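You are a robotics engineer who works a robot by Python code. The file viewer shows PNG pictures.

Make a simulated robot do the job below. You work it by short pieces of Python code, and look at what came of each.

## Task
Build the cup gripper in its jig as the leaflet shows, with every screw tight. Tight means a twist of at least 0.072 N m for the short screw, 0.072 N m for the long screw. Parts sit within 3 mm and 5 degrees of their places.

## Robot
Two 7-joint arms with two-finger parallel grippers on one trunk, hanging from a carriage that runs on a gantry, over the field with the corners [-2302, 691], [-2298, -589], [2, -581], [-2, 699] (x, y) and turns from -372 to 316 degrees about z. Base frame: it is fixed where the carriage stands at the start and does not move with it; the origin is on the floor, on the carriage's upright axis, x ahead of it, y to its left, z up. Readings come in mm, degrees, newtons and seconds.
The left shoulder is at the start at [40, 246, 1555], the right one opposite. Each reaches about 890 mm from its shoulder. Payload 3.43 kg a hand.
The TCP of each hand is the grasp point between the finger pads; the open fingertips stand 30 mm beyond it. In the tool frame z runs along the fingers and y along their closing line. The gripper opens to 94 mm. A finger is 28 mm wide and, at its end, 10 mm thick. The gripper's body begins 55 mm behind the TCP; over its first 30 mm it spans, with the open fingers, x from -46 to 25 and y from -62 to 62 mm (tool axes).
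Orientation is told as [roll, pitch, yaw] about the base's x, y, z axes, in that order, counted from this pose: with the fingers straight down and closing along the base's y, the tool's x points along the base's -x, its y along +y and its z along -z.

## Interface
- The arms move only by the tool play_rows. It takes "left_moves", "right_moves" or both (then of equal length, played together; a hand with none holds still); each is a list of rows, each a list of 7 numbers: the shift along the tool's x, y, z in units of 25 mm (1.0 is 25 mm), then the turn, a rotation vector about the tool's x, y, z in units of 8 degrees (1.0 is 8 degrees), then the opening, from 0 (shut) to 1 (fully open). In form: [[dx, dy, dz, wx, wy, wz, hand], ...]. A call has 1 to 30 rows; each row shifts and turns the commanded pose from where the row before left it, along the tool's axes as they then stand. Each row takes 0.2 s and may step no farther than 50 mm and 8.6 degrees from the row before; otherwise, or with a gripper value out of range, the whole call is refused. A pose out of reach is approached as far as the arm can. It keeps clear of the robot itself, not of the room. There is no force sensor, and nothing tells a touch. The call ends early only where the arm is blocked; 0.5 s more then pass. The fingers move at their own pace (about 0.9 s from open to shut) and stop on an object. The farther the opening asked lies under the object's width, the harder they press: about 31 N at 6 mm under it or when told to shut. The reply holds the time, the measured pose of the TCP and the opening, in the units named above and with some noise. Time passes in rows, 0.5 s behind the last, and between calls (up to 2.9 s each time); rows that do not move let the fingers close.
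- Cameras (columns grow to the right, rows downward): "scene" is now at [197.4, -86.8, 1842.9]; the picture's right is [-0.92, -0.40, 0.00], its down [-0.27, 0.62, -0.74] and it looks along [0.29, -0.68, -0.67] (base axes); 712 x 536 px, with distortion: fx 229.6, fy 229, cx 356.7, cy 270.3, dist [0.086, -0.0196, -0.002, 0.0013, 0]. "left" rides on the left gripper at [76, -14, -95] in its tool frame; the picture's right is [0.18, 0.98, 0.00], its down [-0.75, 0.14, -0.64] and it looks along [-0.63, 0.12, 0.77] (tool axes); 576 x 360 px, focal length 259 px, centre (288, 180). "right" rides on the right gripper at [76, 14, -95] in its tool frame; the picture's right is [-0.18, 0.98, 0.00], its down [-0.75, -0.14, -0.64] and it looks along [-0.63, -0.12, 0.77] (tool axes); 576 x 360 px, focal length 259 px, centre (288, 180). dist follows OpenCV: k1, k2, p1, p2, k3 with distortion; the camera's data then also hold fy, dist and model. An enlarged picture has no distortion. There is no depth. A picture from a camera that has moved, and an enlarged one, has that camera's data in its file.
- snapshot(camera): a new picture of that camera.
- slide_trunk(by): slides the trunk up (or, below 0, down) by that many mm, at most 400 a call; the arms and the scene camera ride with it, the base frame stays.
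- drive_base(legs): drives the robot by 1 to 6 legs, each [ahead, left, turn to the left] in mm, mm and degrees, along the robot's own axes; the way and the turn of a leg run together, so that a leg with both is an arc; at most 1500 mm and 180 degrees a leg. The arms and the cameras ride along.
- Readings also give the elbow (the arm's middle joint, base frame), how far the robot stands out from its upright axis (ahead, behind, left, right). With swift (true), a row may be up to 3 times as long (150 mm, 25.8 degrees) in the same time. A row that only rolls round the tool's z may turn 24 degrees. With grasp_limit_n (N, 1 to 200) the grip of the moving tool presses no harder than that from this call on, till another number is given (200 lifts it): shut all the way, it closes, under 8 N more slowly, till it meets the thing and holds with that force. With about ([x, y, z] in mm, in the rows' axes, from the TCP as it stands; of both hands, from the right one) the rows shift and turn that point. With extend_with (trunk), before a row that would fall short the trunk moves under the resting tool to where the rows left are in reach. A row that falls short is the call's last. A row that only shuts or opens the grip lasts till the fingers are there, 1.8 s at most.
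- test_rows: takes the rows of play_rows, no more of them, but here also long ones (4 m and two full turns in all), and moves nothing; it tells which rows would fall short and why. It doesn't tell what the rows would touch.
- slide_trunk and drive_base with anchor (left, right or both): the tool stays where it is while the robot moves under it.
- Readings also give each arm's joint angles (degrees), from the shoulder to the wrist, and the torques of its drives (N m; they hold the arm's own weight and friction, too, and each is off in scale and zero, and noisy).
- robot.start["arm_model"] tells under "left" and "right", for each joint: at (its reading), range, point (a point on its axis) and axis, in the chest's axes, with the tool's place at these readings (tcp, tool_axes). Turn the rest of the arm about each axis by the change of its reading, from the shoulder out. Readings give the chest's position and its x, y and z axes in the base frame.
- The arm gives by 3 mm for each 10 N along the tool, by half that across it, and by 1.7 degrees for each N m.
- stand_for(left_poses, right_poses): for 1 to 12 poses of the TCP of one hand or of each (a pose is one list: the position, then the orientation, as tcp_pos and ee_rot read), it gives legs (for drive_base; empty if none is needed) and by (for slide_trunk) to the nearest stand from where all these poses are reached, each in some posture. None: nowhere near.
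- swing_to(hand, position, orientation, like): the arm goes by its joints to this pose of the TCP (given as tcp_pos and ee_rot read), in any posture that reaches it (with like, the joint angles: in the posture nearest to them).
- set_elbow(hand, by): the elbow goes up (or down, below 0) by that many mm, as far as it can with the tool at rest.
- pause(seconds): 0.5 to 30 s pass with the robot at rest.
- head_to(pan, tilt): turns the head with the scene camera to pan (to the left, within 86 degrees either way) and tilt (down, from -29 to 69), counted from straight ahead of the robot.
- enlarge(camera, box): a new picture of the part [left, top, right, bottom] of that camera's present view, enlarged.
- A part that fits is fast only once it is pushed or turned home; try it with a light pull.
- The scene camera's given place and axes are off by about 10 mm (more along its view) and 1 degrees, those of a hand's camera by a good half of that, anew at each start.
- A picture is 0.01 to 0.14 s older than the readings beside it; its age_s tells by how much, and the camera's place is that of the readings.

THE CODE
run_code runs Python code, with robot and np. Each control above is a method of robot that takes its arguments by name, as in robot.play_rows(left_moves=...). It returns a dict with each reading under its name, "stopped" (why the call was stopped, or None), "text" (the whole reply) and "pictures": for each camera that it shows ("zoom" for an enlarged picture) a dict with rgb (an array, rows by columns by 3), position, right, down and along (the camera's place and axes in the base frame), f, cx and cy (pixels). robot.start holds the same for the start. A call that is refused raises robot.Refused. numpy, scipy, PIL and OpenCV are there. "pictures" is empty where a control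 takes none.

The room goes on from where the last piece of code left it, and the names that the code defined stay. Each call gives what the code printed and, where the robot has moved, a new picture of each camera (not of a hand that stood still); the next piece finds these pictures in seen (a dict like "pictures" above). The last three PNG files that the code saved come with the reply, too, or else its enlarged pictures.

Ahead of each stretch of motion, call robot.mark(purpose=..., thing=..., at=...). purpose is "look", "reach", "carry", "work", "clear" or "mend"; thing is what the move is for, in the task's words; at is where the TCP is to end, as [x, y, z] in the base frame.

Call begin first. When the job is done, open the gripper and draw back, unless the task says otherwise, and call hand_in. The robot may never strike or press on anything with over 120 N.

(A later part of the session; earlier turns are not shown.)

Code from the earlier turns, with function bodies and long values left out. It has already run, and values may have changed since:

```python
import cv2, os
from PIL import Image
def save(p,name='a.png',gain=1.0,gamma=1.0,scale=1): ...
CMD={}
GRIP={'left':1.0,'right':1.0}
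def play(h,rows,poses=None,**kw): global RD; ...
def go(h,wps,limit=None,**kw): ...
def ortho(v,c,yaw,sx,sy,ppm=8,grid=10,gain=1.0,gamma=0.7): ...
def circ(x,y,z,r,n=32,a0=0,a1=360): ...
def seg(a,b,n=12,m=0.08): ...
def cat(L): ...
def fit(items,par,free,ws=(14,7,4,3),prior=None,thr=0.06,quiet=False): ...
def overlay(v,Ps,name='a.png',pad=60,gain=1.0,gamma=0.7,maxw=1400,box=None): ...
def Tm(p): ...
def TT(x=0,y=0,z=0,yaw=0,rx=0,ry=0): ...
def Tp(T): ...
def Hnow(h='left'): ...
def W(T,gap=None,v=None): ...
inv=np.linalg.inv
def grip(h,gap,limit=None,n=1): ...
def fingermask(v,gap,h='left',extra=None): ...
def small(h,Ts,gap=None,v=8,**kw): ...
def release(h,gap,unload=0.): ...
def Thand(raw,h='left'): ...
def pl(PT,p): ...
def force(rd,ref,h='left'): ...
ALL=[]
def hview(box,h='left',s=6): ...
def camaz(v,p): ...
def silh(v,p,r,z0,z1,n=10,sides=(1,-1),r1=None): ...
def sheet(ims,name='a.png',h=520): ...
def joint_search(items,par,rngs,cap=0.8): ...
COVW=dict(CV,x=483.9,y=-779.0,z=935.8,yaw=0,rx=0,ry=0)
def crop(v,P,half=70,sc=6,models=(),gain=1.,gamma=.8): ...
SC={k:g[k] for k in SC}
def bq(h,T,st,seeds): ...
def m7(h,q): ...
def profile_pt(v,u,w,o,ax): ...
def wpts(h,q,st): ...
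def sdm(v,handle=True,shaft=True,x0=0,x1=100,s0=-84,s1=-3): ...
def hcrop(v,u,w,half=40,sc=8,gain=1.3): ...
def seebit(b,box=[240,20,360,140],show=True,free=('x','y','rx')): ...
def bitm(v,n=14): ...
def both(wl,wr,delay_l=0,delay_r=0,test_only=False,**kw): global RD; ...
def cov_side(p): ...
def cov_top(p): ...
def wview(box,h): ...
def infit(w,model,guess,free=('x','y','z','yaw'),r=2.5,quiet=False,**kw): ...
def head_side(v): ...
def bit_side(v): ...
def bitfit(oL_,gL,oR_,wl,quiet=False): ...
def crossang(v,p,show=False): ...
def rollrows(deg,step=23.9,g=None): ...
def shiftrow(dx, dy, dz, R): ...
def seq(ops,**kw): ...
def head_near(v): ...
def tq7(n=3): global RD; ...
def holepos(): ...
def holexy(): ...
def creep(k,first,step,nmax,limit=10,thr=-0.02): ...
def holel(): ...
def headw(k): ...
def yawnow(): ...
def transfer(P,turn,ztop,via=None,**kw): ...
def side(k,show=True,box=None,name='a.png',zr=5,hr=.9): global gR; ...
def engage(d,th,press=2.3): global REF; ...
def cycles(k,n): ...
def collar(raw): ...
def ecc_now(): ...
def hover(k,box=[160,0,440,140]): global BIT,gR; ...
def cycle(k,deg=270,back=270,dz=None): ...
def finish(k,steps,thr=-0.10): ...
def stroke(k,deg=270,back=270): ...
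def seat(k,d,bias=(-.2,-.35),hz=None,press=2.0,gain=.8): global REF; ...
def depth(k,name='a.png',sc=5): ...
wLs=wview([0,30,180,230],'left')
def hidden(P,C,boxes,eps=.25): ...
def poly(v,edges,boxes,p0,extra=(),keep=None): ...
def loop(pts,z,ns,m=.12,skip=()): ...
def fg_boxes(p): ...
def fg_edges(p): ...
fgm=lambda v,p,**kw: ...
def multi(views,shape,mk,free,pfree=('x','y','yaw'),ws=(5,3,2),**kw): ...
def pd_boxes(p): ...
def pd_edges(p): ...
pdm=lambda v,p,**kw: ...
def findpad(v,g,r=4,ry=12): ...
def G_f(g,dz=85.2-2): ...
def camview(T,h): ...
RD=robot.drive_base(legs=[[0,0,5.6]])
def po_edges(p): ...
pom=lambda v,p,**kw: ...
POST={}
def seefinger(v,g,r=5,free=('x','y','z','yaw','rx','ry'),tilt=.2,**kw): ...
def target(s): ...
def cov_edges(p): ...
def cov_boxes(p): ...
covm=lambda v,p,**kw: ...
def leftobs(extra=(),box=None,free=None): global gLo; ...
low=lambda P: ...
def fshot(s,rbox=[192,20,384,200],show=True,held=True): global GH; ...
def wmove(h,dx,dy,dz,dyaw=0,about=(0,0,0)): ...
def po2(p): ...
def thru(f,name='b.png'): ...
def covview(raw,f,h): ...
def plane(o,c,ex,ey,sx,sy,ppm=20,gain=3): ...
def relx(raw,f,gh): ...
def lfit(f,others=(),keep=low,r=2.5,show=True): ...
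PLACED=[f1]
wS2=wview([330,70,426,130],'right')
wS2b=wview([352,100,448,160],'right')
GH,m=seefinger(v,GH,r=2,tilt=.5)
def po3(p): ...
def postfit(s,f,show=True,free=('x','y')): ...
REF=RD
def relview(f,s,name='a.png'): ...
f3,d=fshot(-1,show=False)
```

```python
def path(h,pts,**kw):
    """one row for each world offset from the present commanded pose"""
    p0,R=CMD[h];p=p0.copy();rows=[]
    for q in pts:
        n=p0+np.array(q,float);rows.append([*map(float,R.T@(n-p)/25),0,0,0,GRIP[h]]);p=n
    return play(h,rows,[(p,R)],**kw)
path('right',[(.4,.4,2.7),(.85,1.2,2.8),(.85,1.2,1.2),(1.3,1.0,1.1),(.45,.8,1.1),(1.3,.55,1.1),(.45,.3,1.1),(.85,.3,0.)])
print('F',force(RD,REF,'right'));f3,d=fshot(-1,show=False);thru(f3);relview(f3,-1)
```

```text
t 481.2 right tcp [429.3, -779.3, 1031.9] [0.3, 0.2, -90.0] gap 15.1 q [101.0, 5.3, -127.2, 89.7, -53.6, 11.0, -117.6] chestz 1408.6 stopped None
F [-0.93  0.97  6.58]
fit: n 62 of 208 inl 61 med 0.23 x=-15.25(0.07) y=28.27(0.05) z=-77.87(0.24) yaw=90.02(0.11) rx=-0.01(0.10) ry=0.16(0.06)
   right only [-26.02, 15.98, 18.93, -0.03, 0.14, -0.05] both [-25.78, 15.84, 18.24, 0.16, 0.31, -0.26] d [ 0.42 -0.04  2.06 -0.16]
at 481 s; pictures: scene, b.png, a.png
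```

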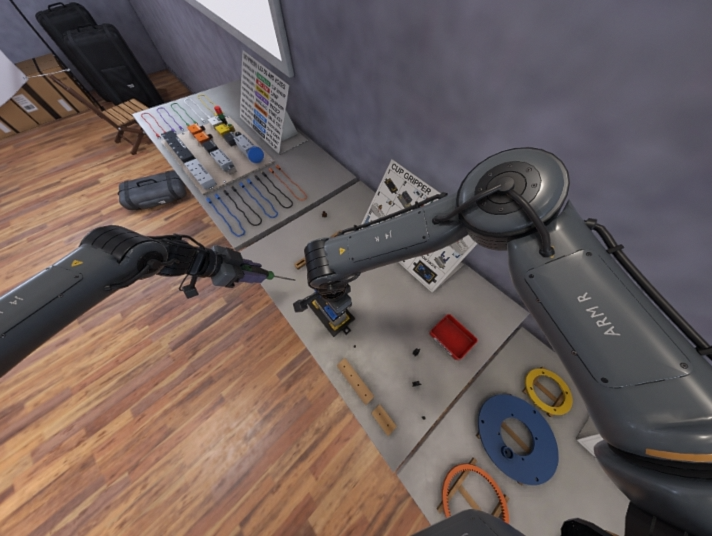

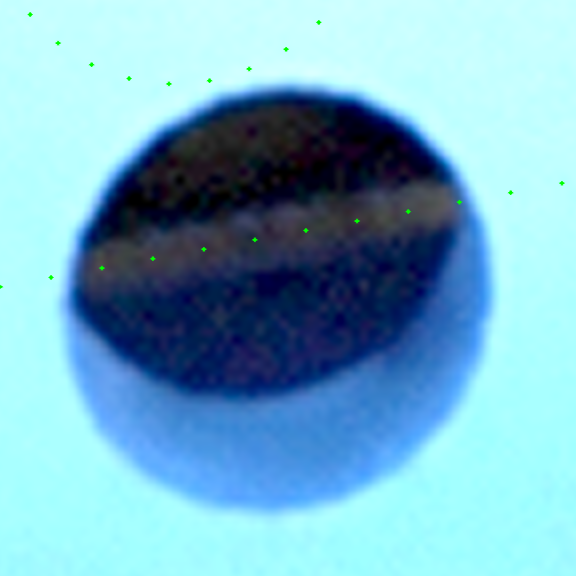

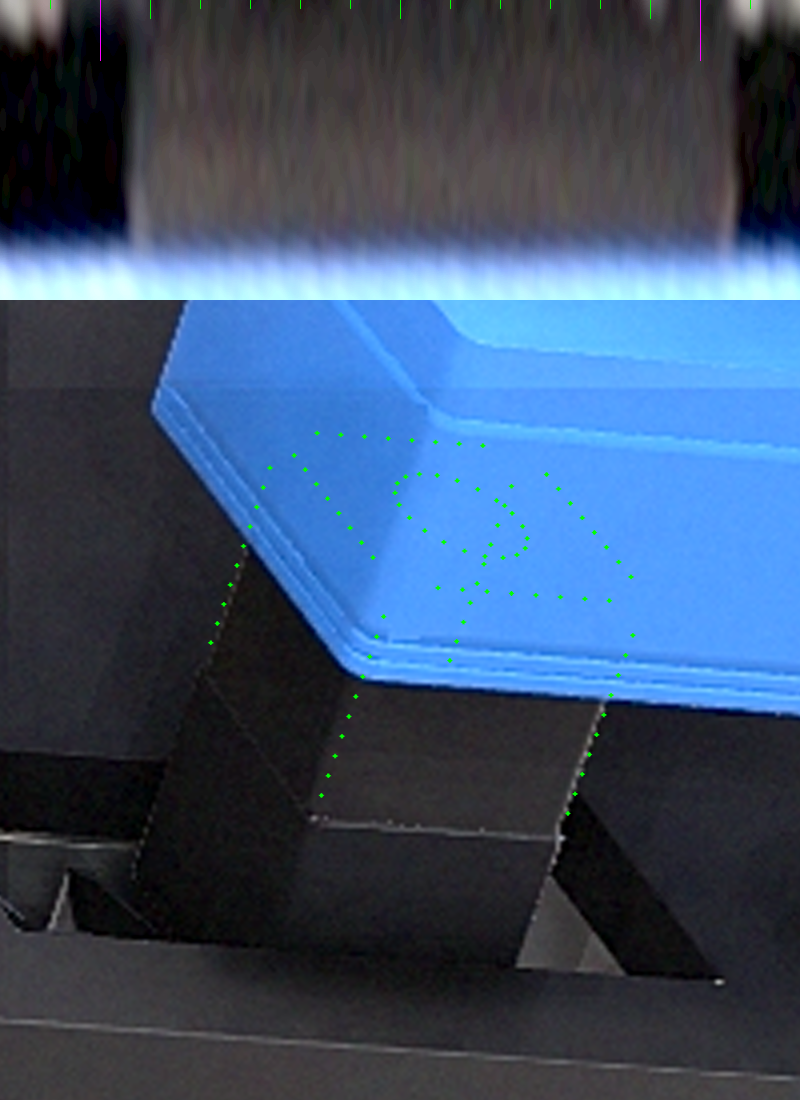

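```python
path('right',[(.3,.1,1.4),(.8,.2,1.5),(1.3,.3,1.5),(1.8,.3,1.5),(1.8,.3,.5)])
print('F',force(RD,REF,'right'));f3,d=fshot(-1,show=False);thru(f3);relview(f3,-1)
```

```text
t 482.7 right tcp [431.8, -779.4, 1028.9] [0.0, -0.1, -90.2] gap 15.1 q [100.7, 4.8, -127.4, 88.7, -53.8, 11.4, -117.9] chestz 1408.5 stopped None
F [ 0.3   0.12 -0.72]
fit: n 53 of 208 inl 52 med 0.30 x=-15.23(0.14) y=28.20(0.06) z=-77.85(0.33) yaw=89.99(0.12) rx=-0.05(0.17) ry=0.23(0.09)
   right only [-24.05, 15.35, 16.36, -0.08, -0.08, 0.28] both [-24.02, 15.27, 15.64, -0.07, 0.36, 0.15] d [-1.34  0.53  4.66  0.07]
at 483 s; pictures: scene, b.png, a.png
```

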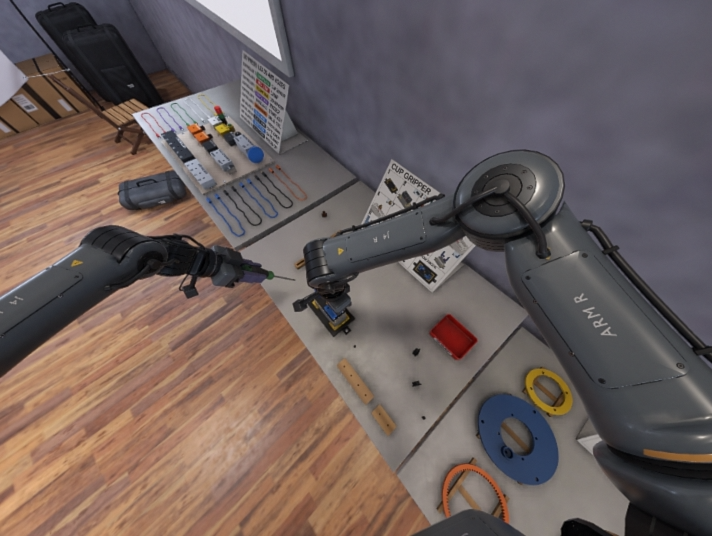

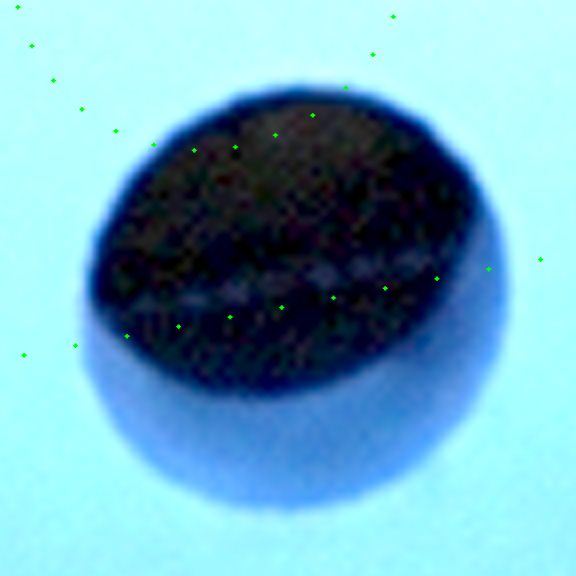

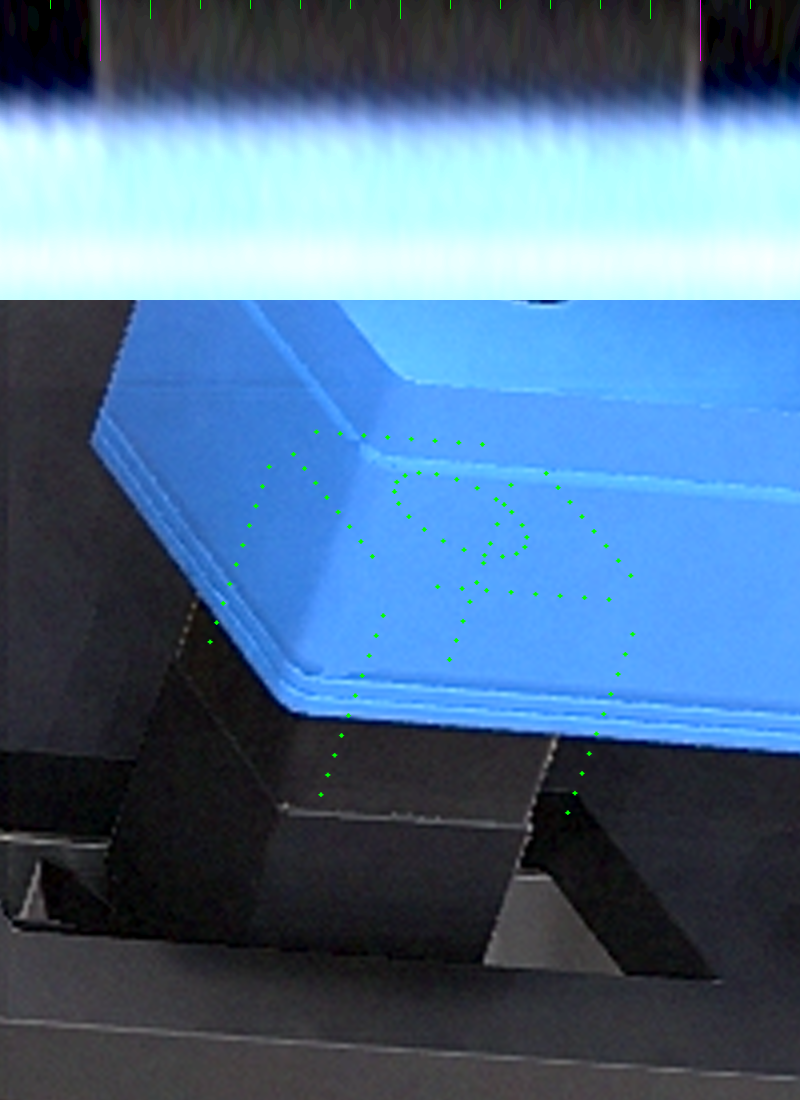

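```python
f1n,oL,m=lfit(PLACED[0],others=[f3])
```

```text
fit: n 75 of 109 inl 71 med 0.14 x=22.72(0.11) y=-16.18(0.19) z=6.41(0.10) yaw=179.75(0.13) rx=1.26(0.23) ry=-2.63(0.15)
at 483 s; pictures: a.png
```

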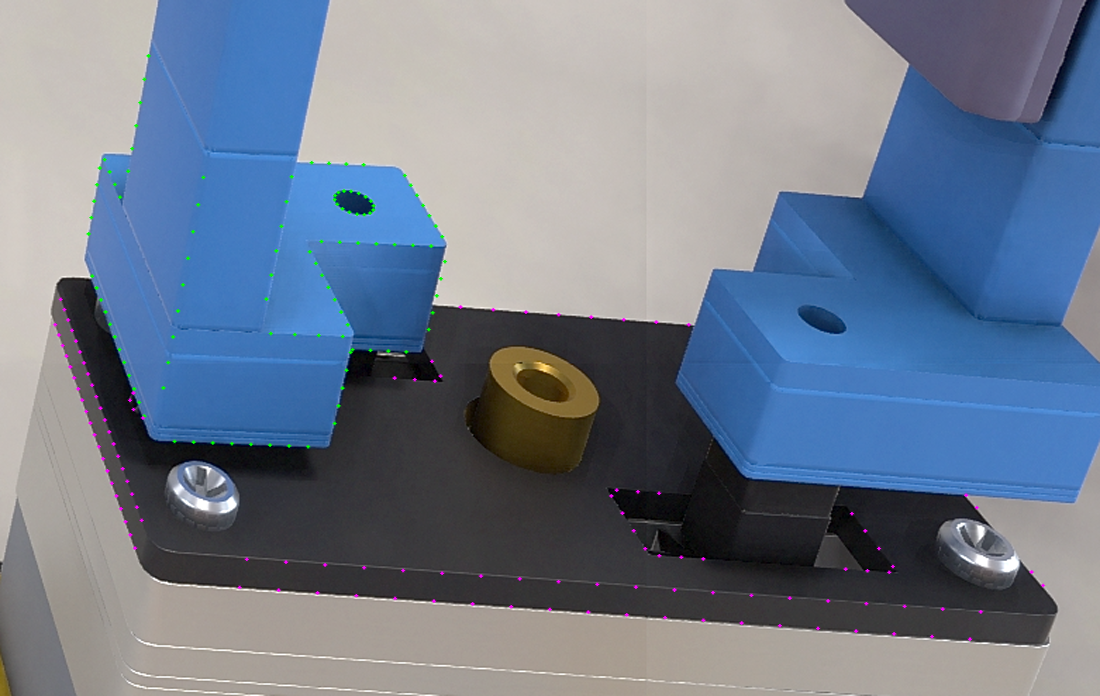

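```python
robot.mark(purpose='work',thing='second blue finger, home on its post',at=[431.5,-779.3,1017])
small('right',[wmove('right',-.3,.2,-11.8)],v=4)
print('F',force(RD,REF,'right'));f3,d=fshot(-1)
```

```text
t 483.8 right tcp [430.9, -777.6, 1018.9] [0.1, 0.0, -90.2] gap 15.1 q [99.6, 4.4, -127.8, 87.9, -53.1, 10.7, -118.2] chestz 1408.6 stopped None
F [-0.44  0.15  4.92]
fit: n 62 of 208 inl 61 med 0.22 x=-15.30(0.08) y=28.17(0.05) z=-77.52(0.27) yaw=89.93(0.11) rx=-0.14(0.11) ry=0.32(0.07)
   right only [-23.78, 16.2, 7.37, -0.09, -0.1, 0.12] both [-23.72, 15.8, 6.2, -0.17, -0.11, 0.08] d [-1.64  0.   14.1   0.17]
at 484 s; pictures: scene, right
```

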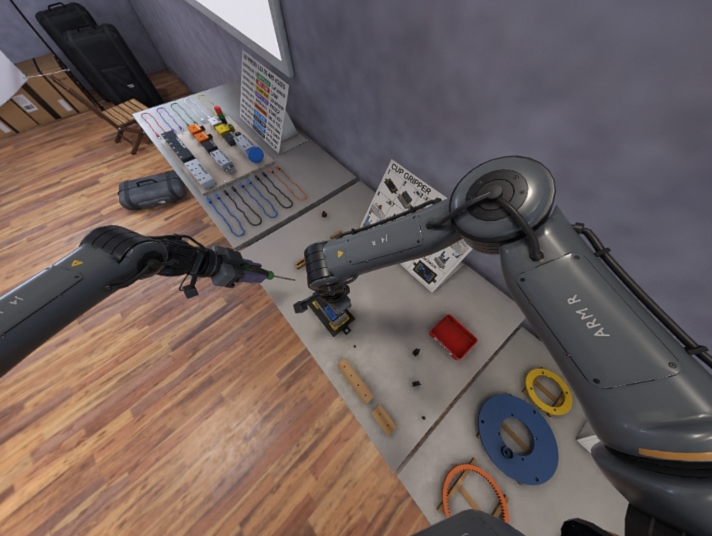

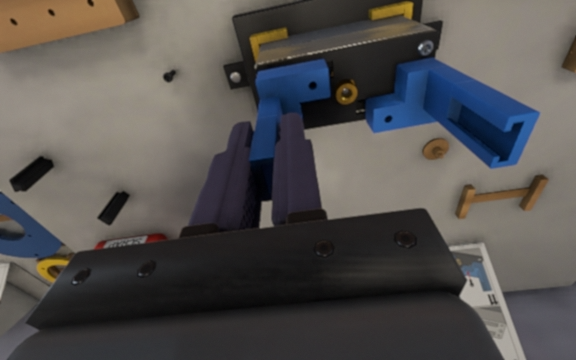

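```python
robot.mark(purpose='clear',thing='second blue finger',at=[429,-779,1075])
release('right',36,unload=2.0)
f2,oL,m=lfit(dict(f3,ry=-2,rx=0),others=PLACED);PLACED=[f1n,f2]
wS1=wview([125,45,221,105],'right')
def ssm(v):
    def m(p):
        az,d=camaz(v,p);L=[silh(v,p,p['R'],-p['ch'],-p['hh'],4),circ(0,0,-p['hh'],p['R'],14,az-75,az+75),circ(0,0,-p['ch'],p['R'],12,az+95,az+265),circ(0,0,0,p['rf'],16),silh(v,p,p['rs'],-p['hh']-p.get('hid',7),-p['L']+1,8),circ(0,0,-p['L']+.3,p['rs'],8,az-70,az+70)]
        return pl(cat(L),p)
    return m
SS=dict(SC,L=20.,hh=4.1,z=870,yaw=0,rx=0,ry=0)
ims=[];out=[]
for w,xy in [(wS1,(331,-765)),(wS2,(54,-792)),(wS2b,(54,-792)),(wLs,(56.6,-791.4))]:
    m=ssm(w);g=joint_search([(w,m)],dict(SS,x=xy[0],y=xy[1]),dict(x=(5,.4),y=(5,.4)));mm=lambda p,m=m:m(dict(p,z=850+p['L']));g=fit([(w,mm)],g,['x','y','L'],ws=(4,3,2));out.append(g)
    ims.append(crop(w,[g['x'],g['y'],861],75,3,[mm(g)],gain=2))
sheet(ims,'b.png',h=450)
```

```text
t 484.7 right tcp [431.0, -777.3, 1019.0] [0.0, -0.1, -90.1] gap 36.6 q [99.6, 4.2, -127.8, 87.7, -53.3, 10.9, -118.2] chestz 1408.5 stopped None
fit: n 76 of 121 inl 73 med 0.15 x=-23.72(0.13) y=15.46(0.17) z=6.21(0.10) yaw=0.08(0.21) rx=0.62(0.29) ry=-2.39(0.20)
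fit: n 47 of 74 inl 47 med 0.28 x=327.35(0.14) y=-767.73(0.07) L=13.73(0.29)
fit: n 42 of 74 inl 39 med 0.42 x=52.14(0.13) y=-792.18(0.06) L=18.85(0.25)
fit: n 47 of 74 inl 47 med 0.21 x=50.01(0.09) y=-792.33(0.04) L=14.73(0.14)
fit: n 48 of 74 inl 47 med 0.35 x=54.81(0.65) y=-791.03(0.12) L=19.48(0.57)
at 485 s; pictures: scene, right, a.png, b.png
```

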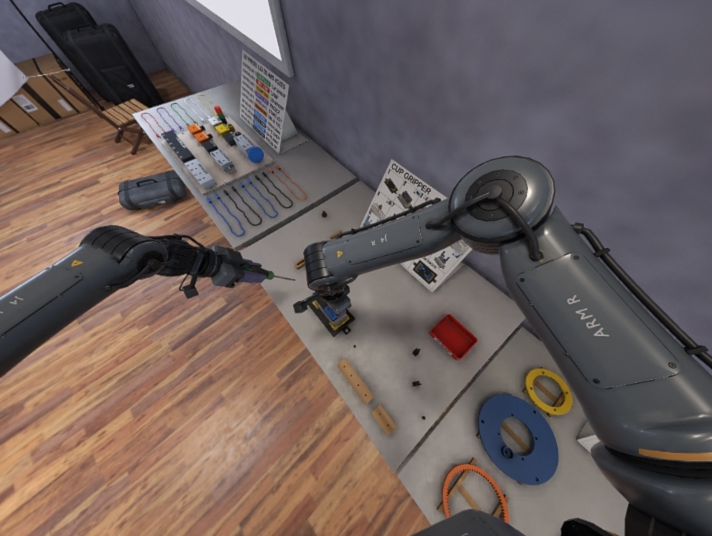

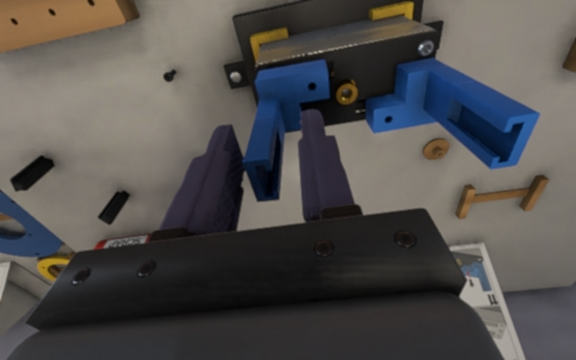

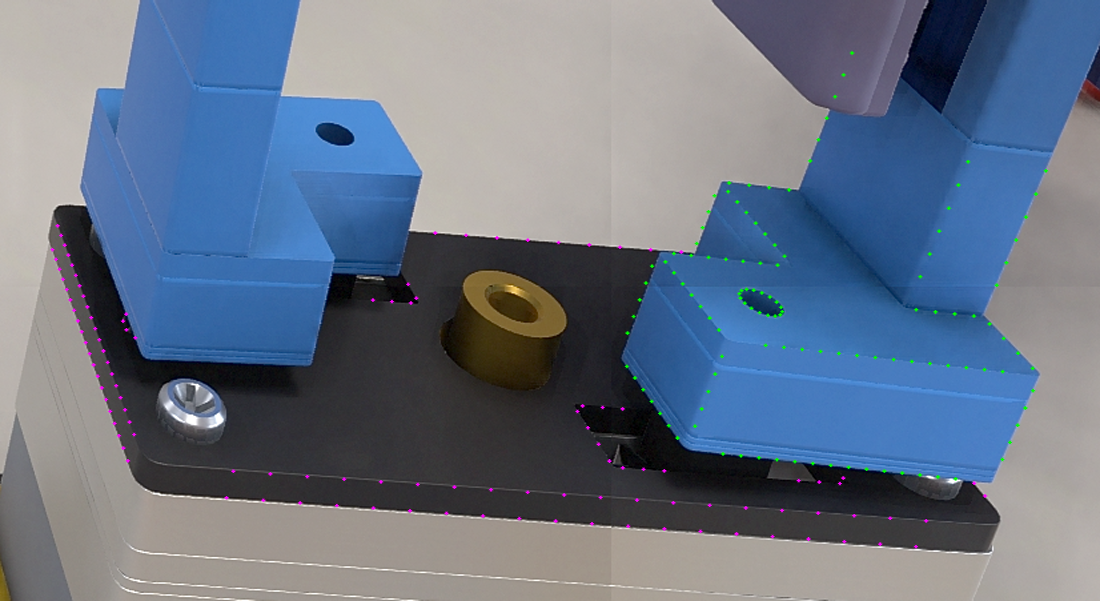

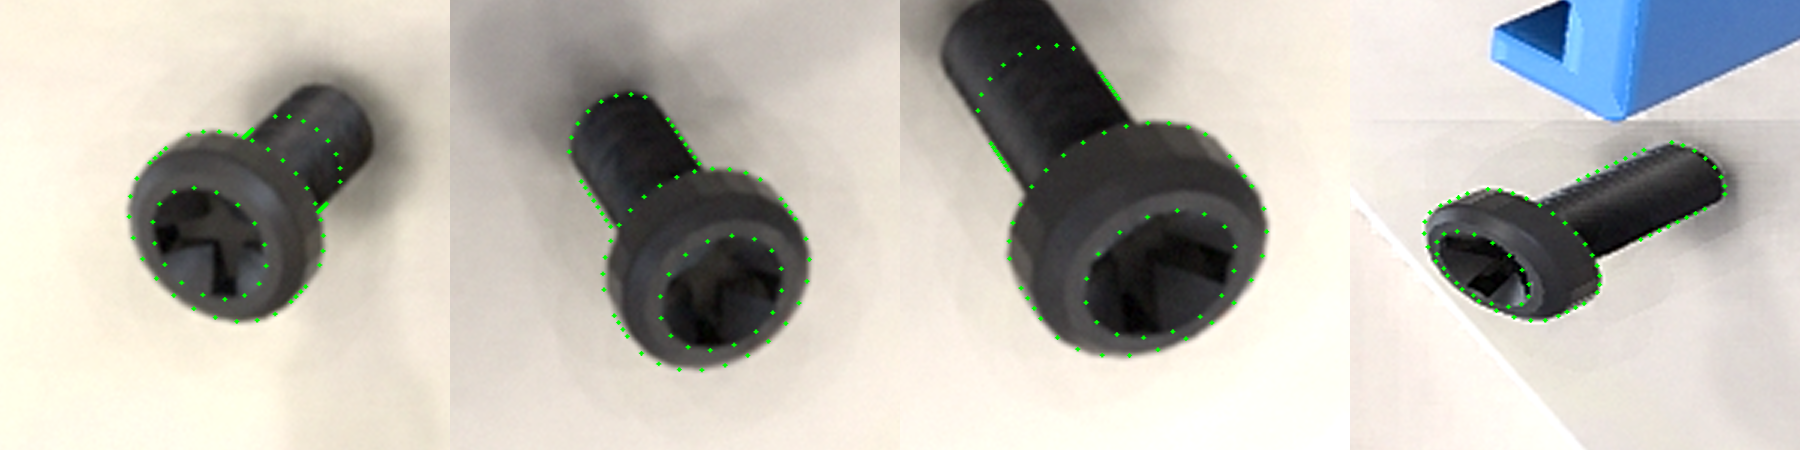

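```python
ims=[];out=[]
for w,xy in [(wS1,(330,-766)),(wS2,(52.5,-792)),(wS2b,(52.5,-792)),(wLs,(55,-791))]:
    m=ssm(w);mm=lambda p,m=m:m(dict(p,z=850+p['L']))
    g=joint_search([(w,mm)],dict(SS,x=xy[0],y=xy[1],L=19.3),dict(x=(3,.3),y=(3,.3),L=(1.5,.5)));g=fit([(w,mm)],g,['x','y','L'],ws=(2,2));out.append(g)
    ims.append(ortho(w,np.array([g['x'],g['y'],850+g['L']-.7]),0,6,6,ppm=36,grid=0,gain=4,gamma=.8))
for im in ims: cv2.line(im,(216,0),(216,432),(0,255,0),1);cv2.line(im,(0,216),(432,216),(0,255,0),1)
sheet(ims,'b.png',h=432)
```

```text
fit: n 34 of 74 inl 33 med 0.24 x=329.91(0.09) y=-766.38(0.06) L=19.29(0.24)
fit: n 47 of 74 inl 47 med 0.13 x=49.33(0.17) y=-791.35(0.06) L=13.90(0.32)
fit: n 33 of 74 inl 32 med 0.18 x=53.26(0.09) y=-793.25(0.04) L=19.07(0.15)
fit: n 47 of 74 inl 44 med 0.41 x=55.03(0.22) y=-791.16(0.07) L=19.65(0.21)
at 485 s; pictures: b.png
```

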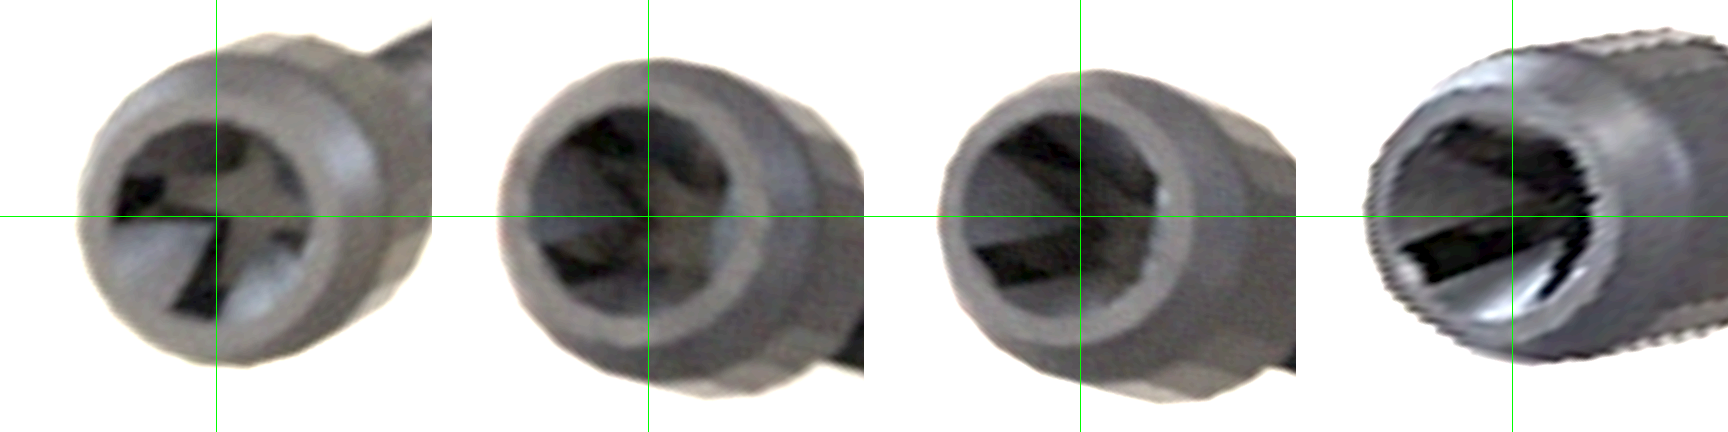

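```python
wG=wview([20,80,212,230],'left');Tr=Thand(ALL[[i for i,r in enumerate(ALL) if r['h']=='right'][-1]],'right')
gp=36.6;L=[]
for s in (1,-1):
    y=s*gp/2
    L+=[seg((x,y,-30),(x,y,55),18,0) for x in (-13.5,13.5)]+[seg((-13.5,y,z),(13.5,y,z),10,0) for z in (-30,0,30)]
P,T_=cat(L);Pw=P@Tr[:3,:3].T+Tr[:3,3]+[3.3,1.,0]
L2=cat([seg((x,s*gp/2,0),(x,s*gp/2,55),12,0) for x in (-20,20) for s in (1,-1)]);P2=L2[0]@Tr[:3,:3].T+Tr[:3,3]+[3.3,1.,0]
im=overlay(wG,[Pw,P2],None,gain=1.8,pad=120,maxw=1300);Image.fromarray(im[::-1,::-1]).save('a.png')
vv=hview([130,100,400,260],'right');im=overlay(vv,[P,L2[0]],'b.png',gain=2.2,pad=150,maxw=1400)
```

```text
at 485 s; pictures: a.png, b.png
```

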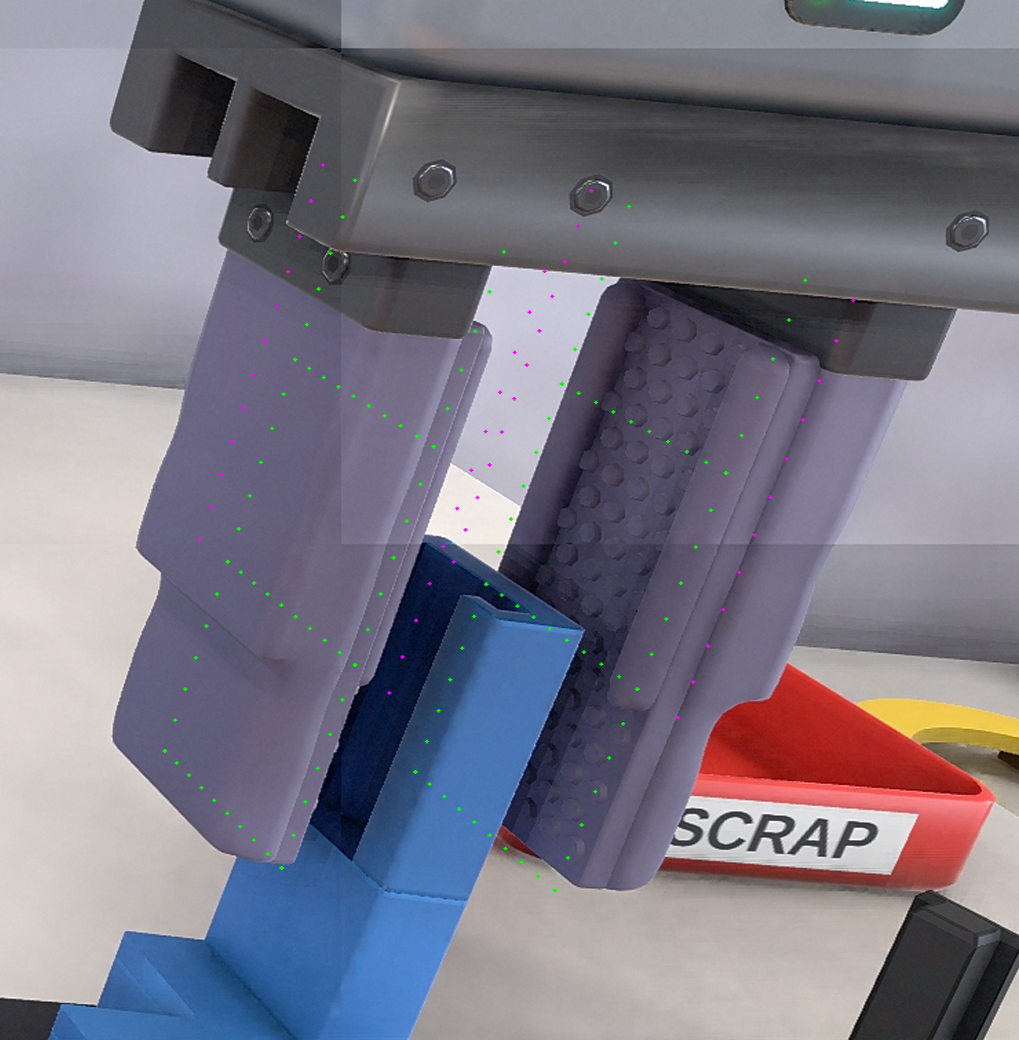

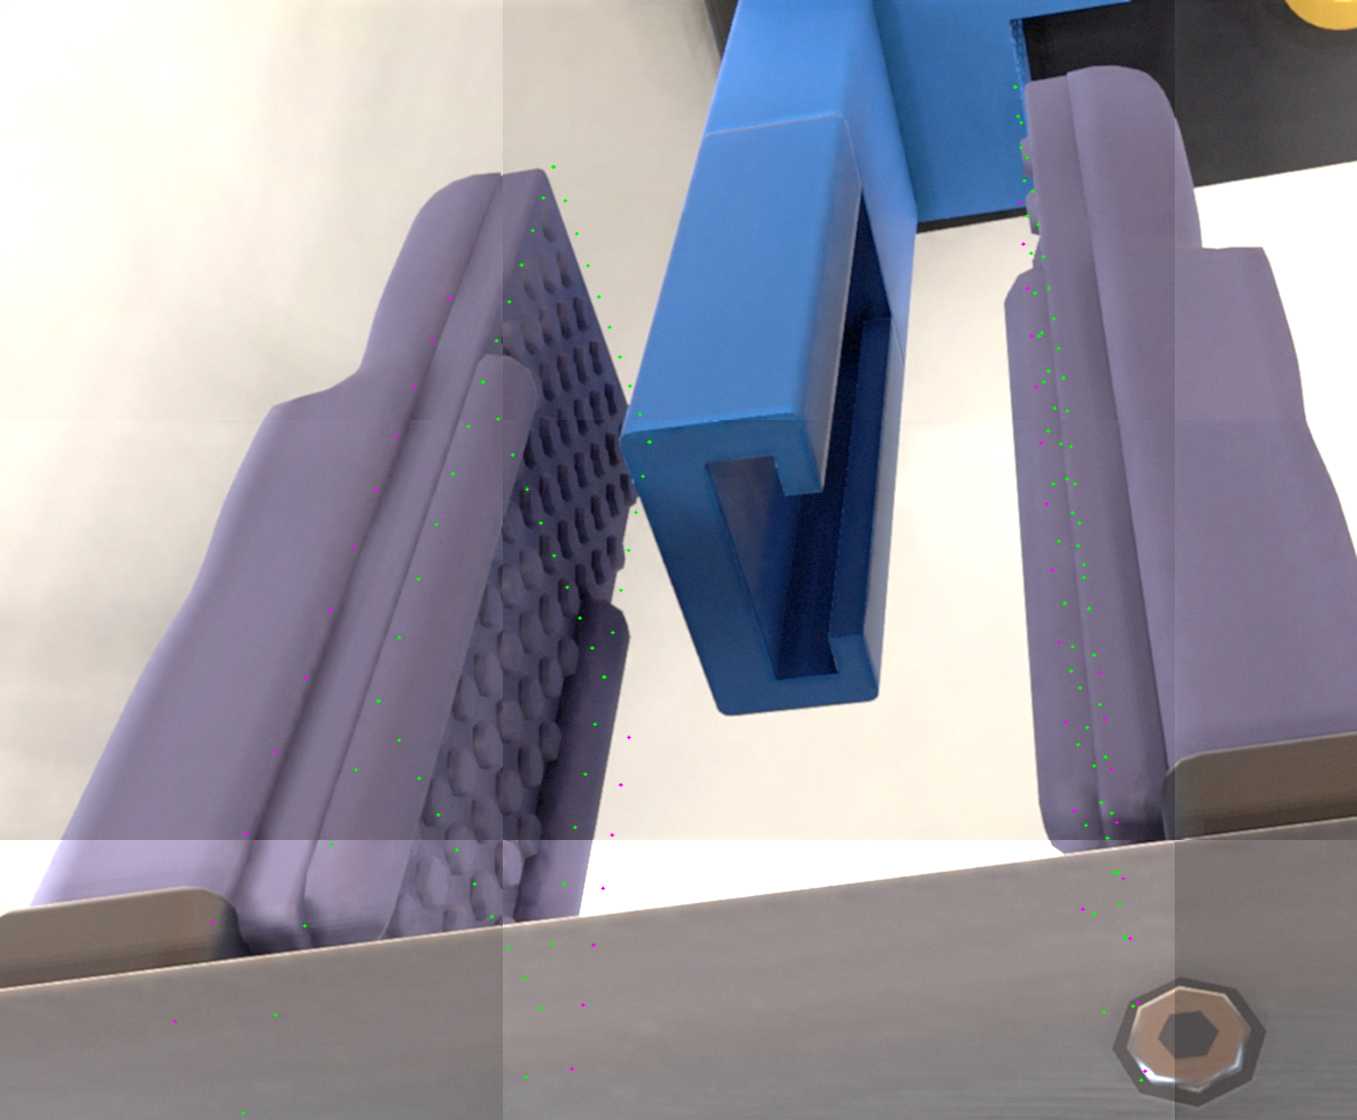

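```python
print(COVW)
SS.update(L=19.3);S1=np.array([329.9,-766.4,869.3]);S2=np.array([53.2,-793.2,869.3])
Th=TT(S1[0],S1[1],S1[2]+24.3+28,257);H0=Hnow('right')
robot.mark(purpose='reach',thing='first short screw',at=[float(S1[0]),float(S1[1]),893.6])
print(go('right',[W(TT(-2.5,0,25)@H0,36,12),W(TT(-2.5,0,58)@H0,36,20),W(TT(375,-772,1078,264),30),W(TT(332,-767,1040,258),20),W(Th,20,20)]))
def seess(P,box=[240,60,336,150],r=4,gap=None,show=True):
    v=hview(box,'right')
    if gap: v['mask']=fingermask(v,gap)
    g=dict(SS,**Tp(inv(v['Th'])@TT(*P)));m=ssm(v)
    g=joint_search([(v,m)],g,dict(x=(r,.25),y=(r,.25)));g=fit([(v,m)],g,['x','y'],ws=(3,2));print('   z %.2f'%g['z'],'world',(v['Th']@Tm(g))[:3,3].round(1))
    if show: sheet([crop(v,[g['x'],g['y'],g['z']-5],130,3,[m(g)],gain=2),ortho(v,np.array([g['x'],g['y'],g['z']-.3]),0,6,6,ppm=36,grid=0,gain=4,gamma=.8)],'a.png',h=600)
    return v,g
v,g=seess(S1)
```

```text
{'x': 484.1, 'y': -779.05, 'z': 935.2, 'yaw': 0, 'rx': 0, 'ry': 0, 'hr': 2.825444210956474, 'pr': 3.4506949078865308, 'cr': 7.5659629556459285, 's0': 7.234502975810276, 's1': 40.593584003034174, 'c0': 9.69250016491996, 'c1': 21.215463613442303}
t 488.2 right tcp [331.8, -764.8, 922.9] [-0.1, 0.0, -103.1] gap 20.4 q [84.7, 10.8, -125.8, 97.9, -54.1, -9.8, -103.3] chestz 1406.6 stopped None
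True
fit: n 45 of 74 inl 45 med 0.25 x=1.07(0.04) y=-0.47(0.03)
   z -53.11 world [ 329.7 -766.1  869.3]
at 488 s; pictures: scene, right, a.png
```

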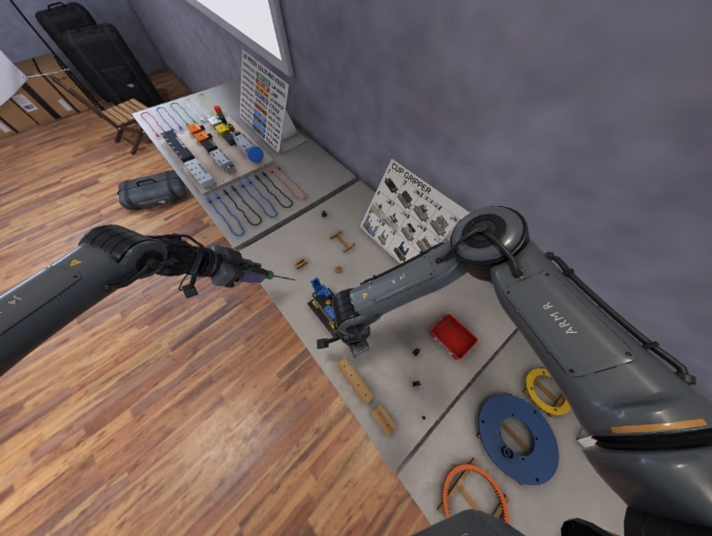

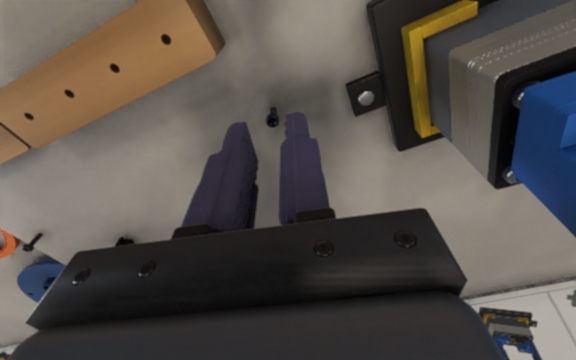

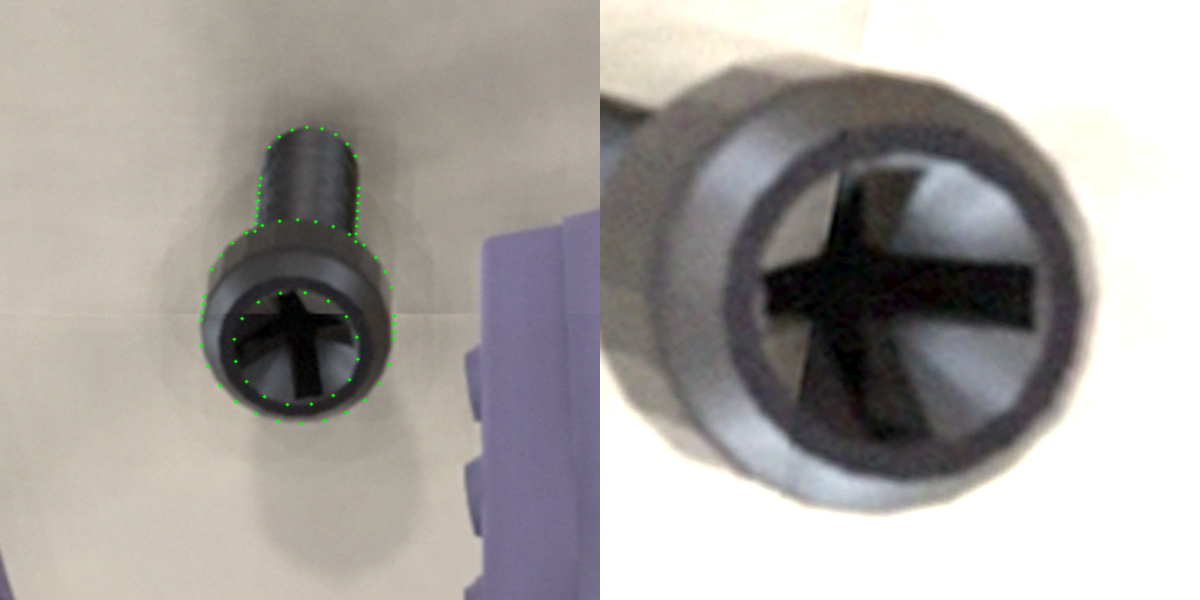

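```python
Tg=Hnow('right')@TT(1.0,-.45,-28.8)
small('right',[TT(0,0,14)@Tg,Tg],gap=16,v=8)
v,g=seess(v['Th'][:3,:3]@[g['x'],g['y'],g['z']]+v['Th'][:3,3],box=[230,100,326,160],r=2,gap=16)
```

```text
t 489.6 right tcp [332.0, -766.8, 892.0] [-0.1, 0.0, -103.1] gap 16.6 q [81.4, 9.7, -127.5, 93.6, -51.5, -10.7, -105.8] chestz 1406.7 stopped None
fit: n 29 of 74 inl 27 med 0.23 x=-1.78(0.04) y=-0.71(0.03)
   z -21.75 world [ 329.7 -765.4  869.3]
at 490 s; pictures: scene, right, a.png
```

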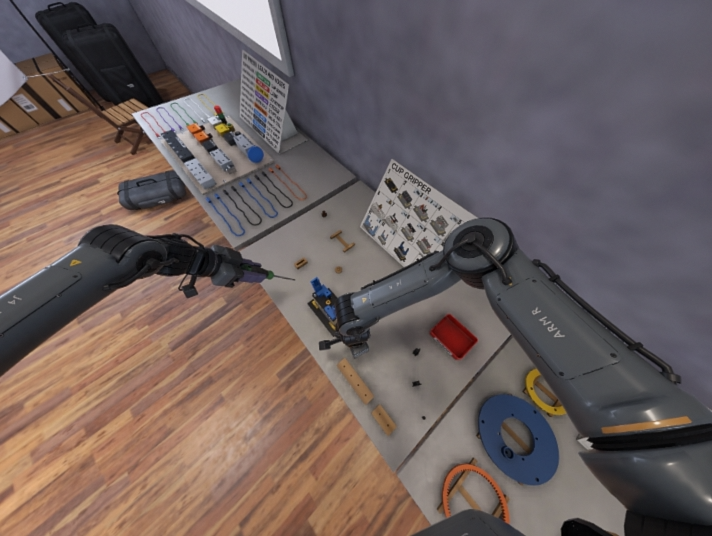

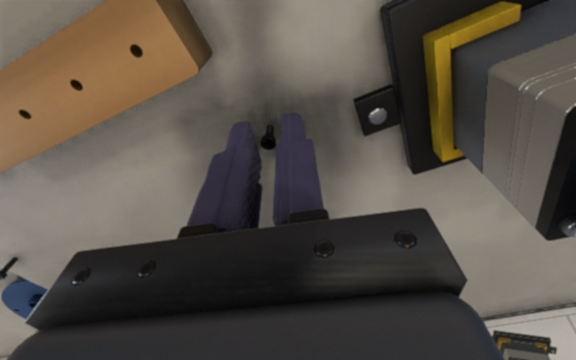

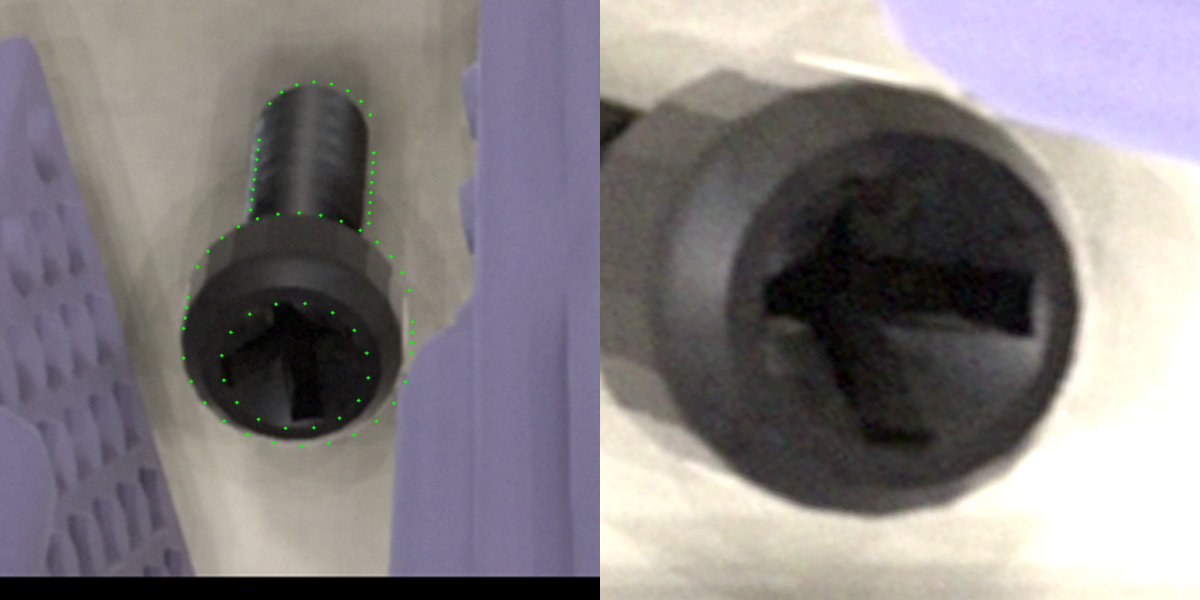

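```python
small('right',[Hnow('right')@TT(-1.8,-.6,2.0)],gap=13,v=3)
Pw=v['Th'][:3,:3]@[g['x'],g['y'],g['z']]+v['Th'][:3,3]
SS.update(R=4.42)
v,g=seess(Pw,box=[230,100,326,160],r=1.5,gap=13)
```

```text
t 490.4 right tcp [330.6, -764.5, 894.7] [-0.1, 0.0, -103.1] gap 13.6 q [81.5, 9.5, -127.2, 93.8, -51.9, -10.7, -105.5] chestz 1406.6 stopped None
fit: n 19 of 74 inl 18 med 0.35 x=0.66(0.05) y=-0.15(0.05)
   z -23.84 world [ 329.  -766.   869.3]
at 490 s; pictures: scene, right, a.png
```

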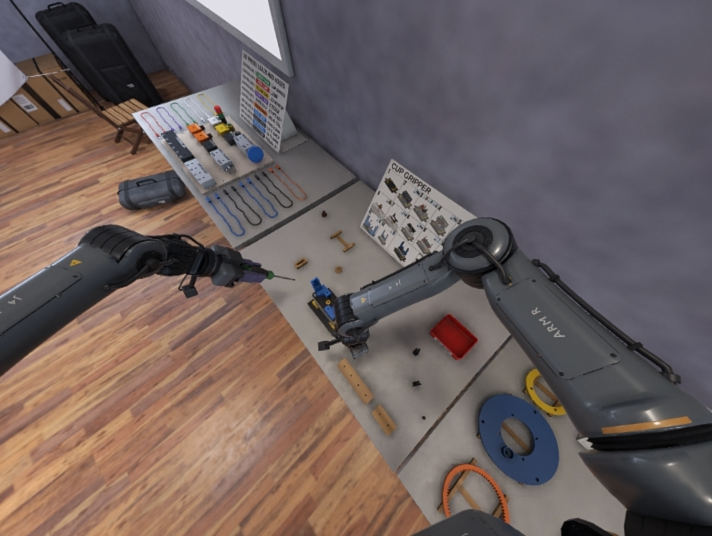

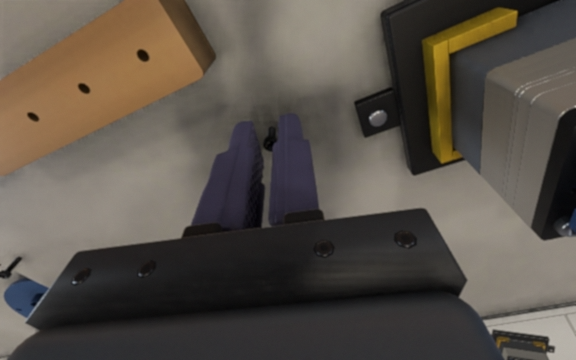

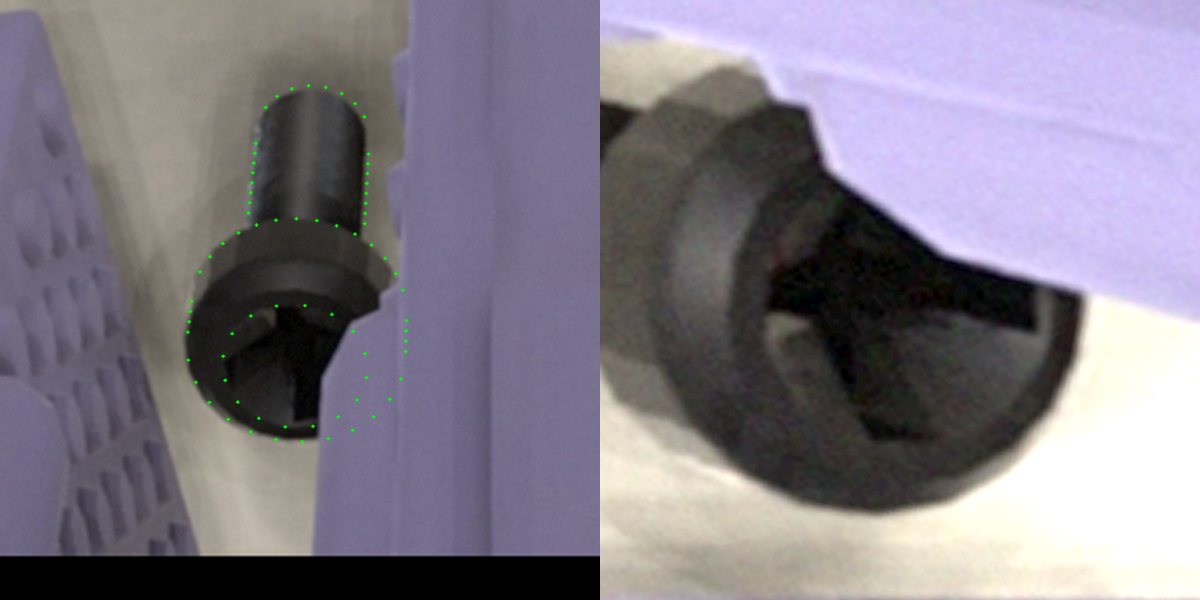

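```python
grip('right',0)
CW=Tm(dict(COVW,x=482.6,y=-780.2,z=935.0))   # the cover as the right arm reads it
hole=(CW@Tm(PLACED[1])@[0,0,18,1])[:3];print(hole)
Th=TT(hole[0]+2,hole[1],hole[2]+43.1+13,180)
robot.mark(purpose='carry',thing='first short screw',at=[float(hole[0]),float(hole[1]),float(hole[2]+31)])
H0=Hnow('right')
print(go('right',[W(TT(0,0,15)@H0,None,10),W(TT(332,-765,1010,250)),W(TT(365,-763,1085,215)),W(TT(455,-762,1092,183)),W(TT(6,0,45)@Th),W(Th,None,12)]))
v=hview([210,70,354,180],'right');save(v,'a.png',gain=1.8,gamma=.8,scale=1.5)
w=wview([60,20,252,200],'left');save(w['rgb'][::-1,::-1],'b.png',gain=1.6,gamma=.8)
```

```text
t 491.2 right tcp [330.5, -764.5, 894.7] [-0.1, 0.0, -103.1] gap 8.0 q [81.5, 9.5, -127.3, 93.8, -51.9, -10.7, -105.4] chestz 1406.6 stopped None
[ 458.13 -764.93  959.2 ]
t 495.3 right tcp [460.5, -763.6, 1014.6] [0.2, 0.0, -179.8] gap 8.0 q [90.7, 2.9, -116.5, 76.0, -64.5, 6.7, -37.6] chestz 1410.8 stopped None
True
at 495 s; pictures: scene, right, a.png, b.png
```

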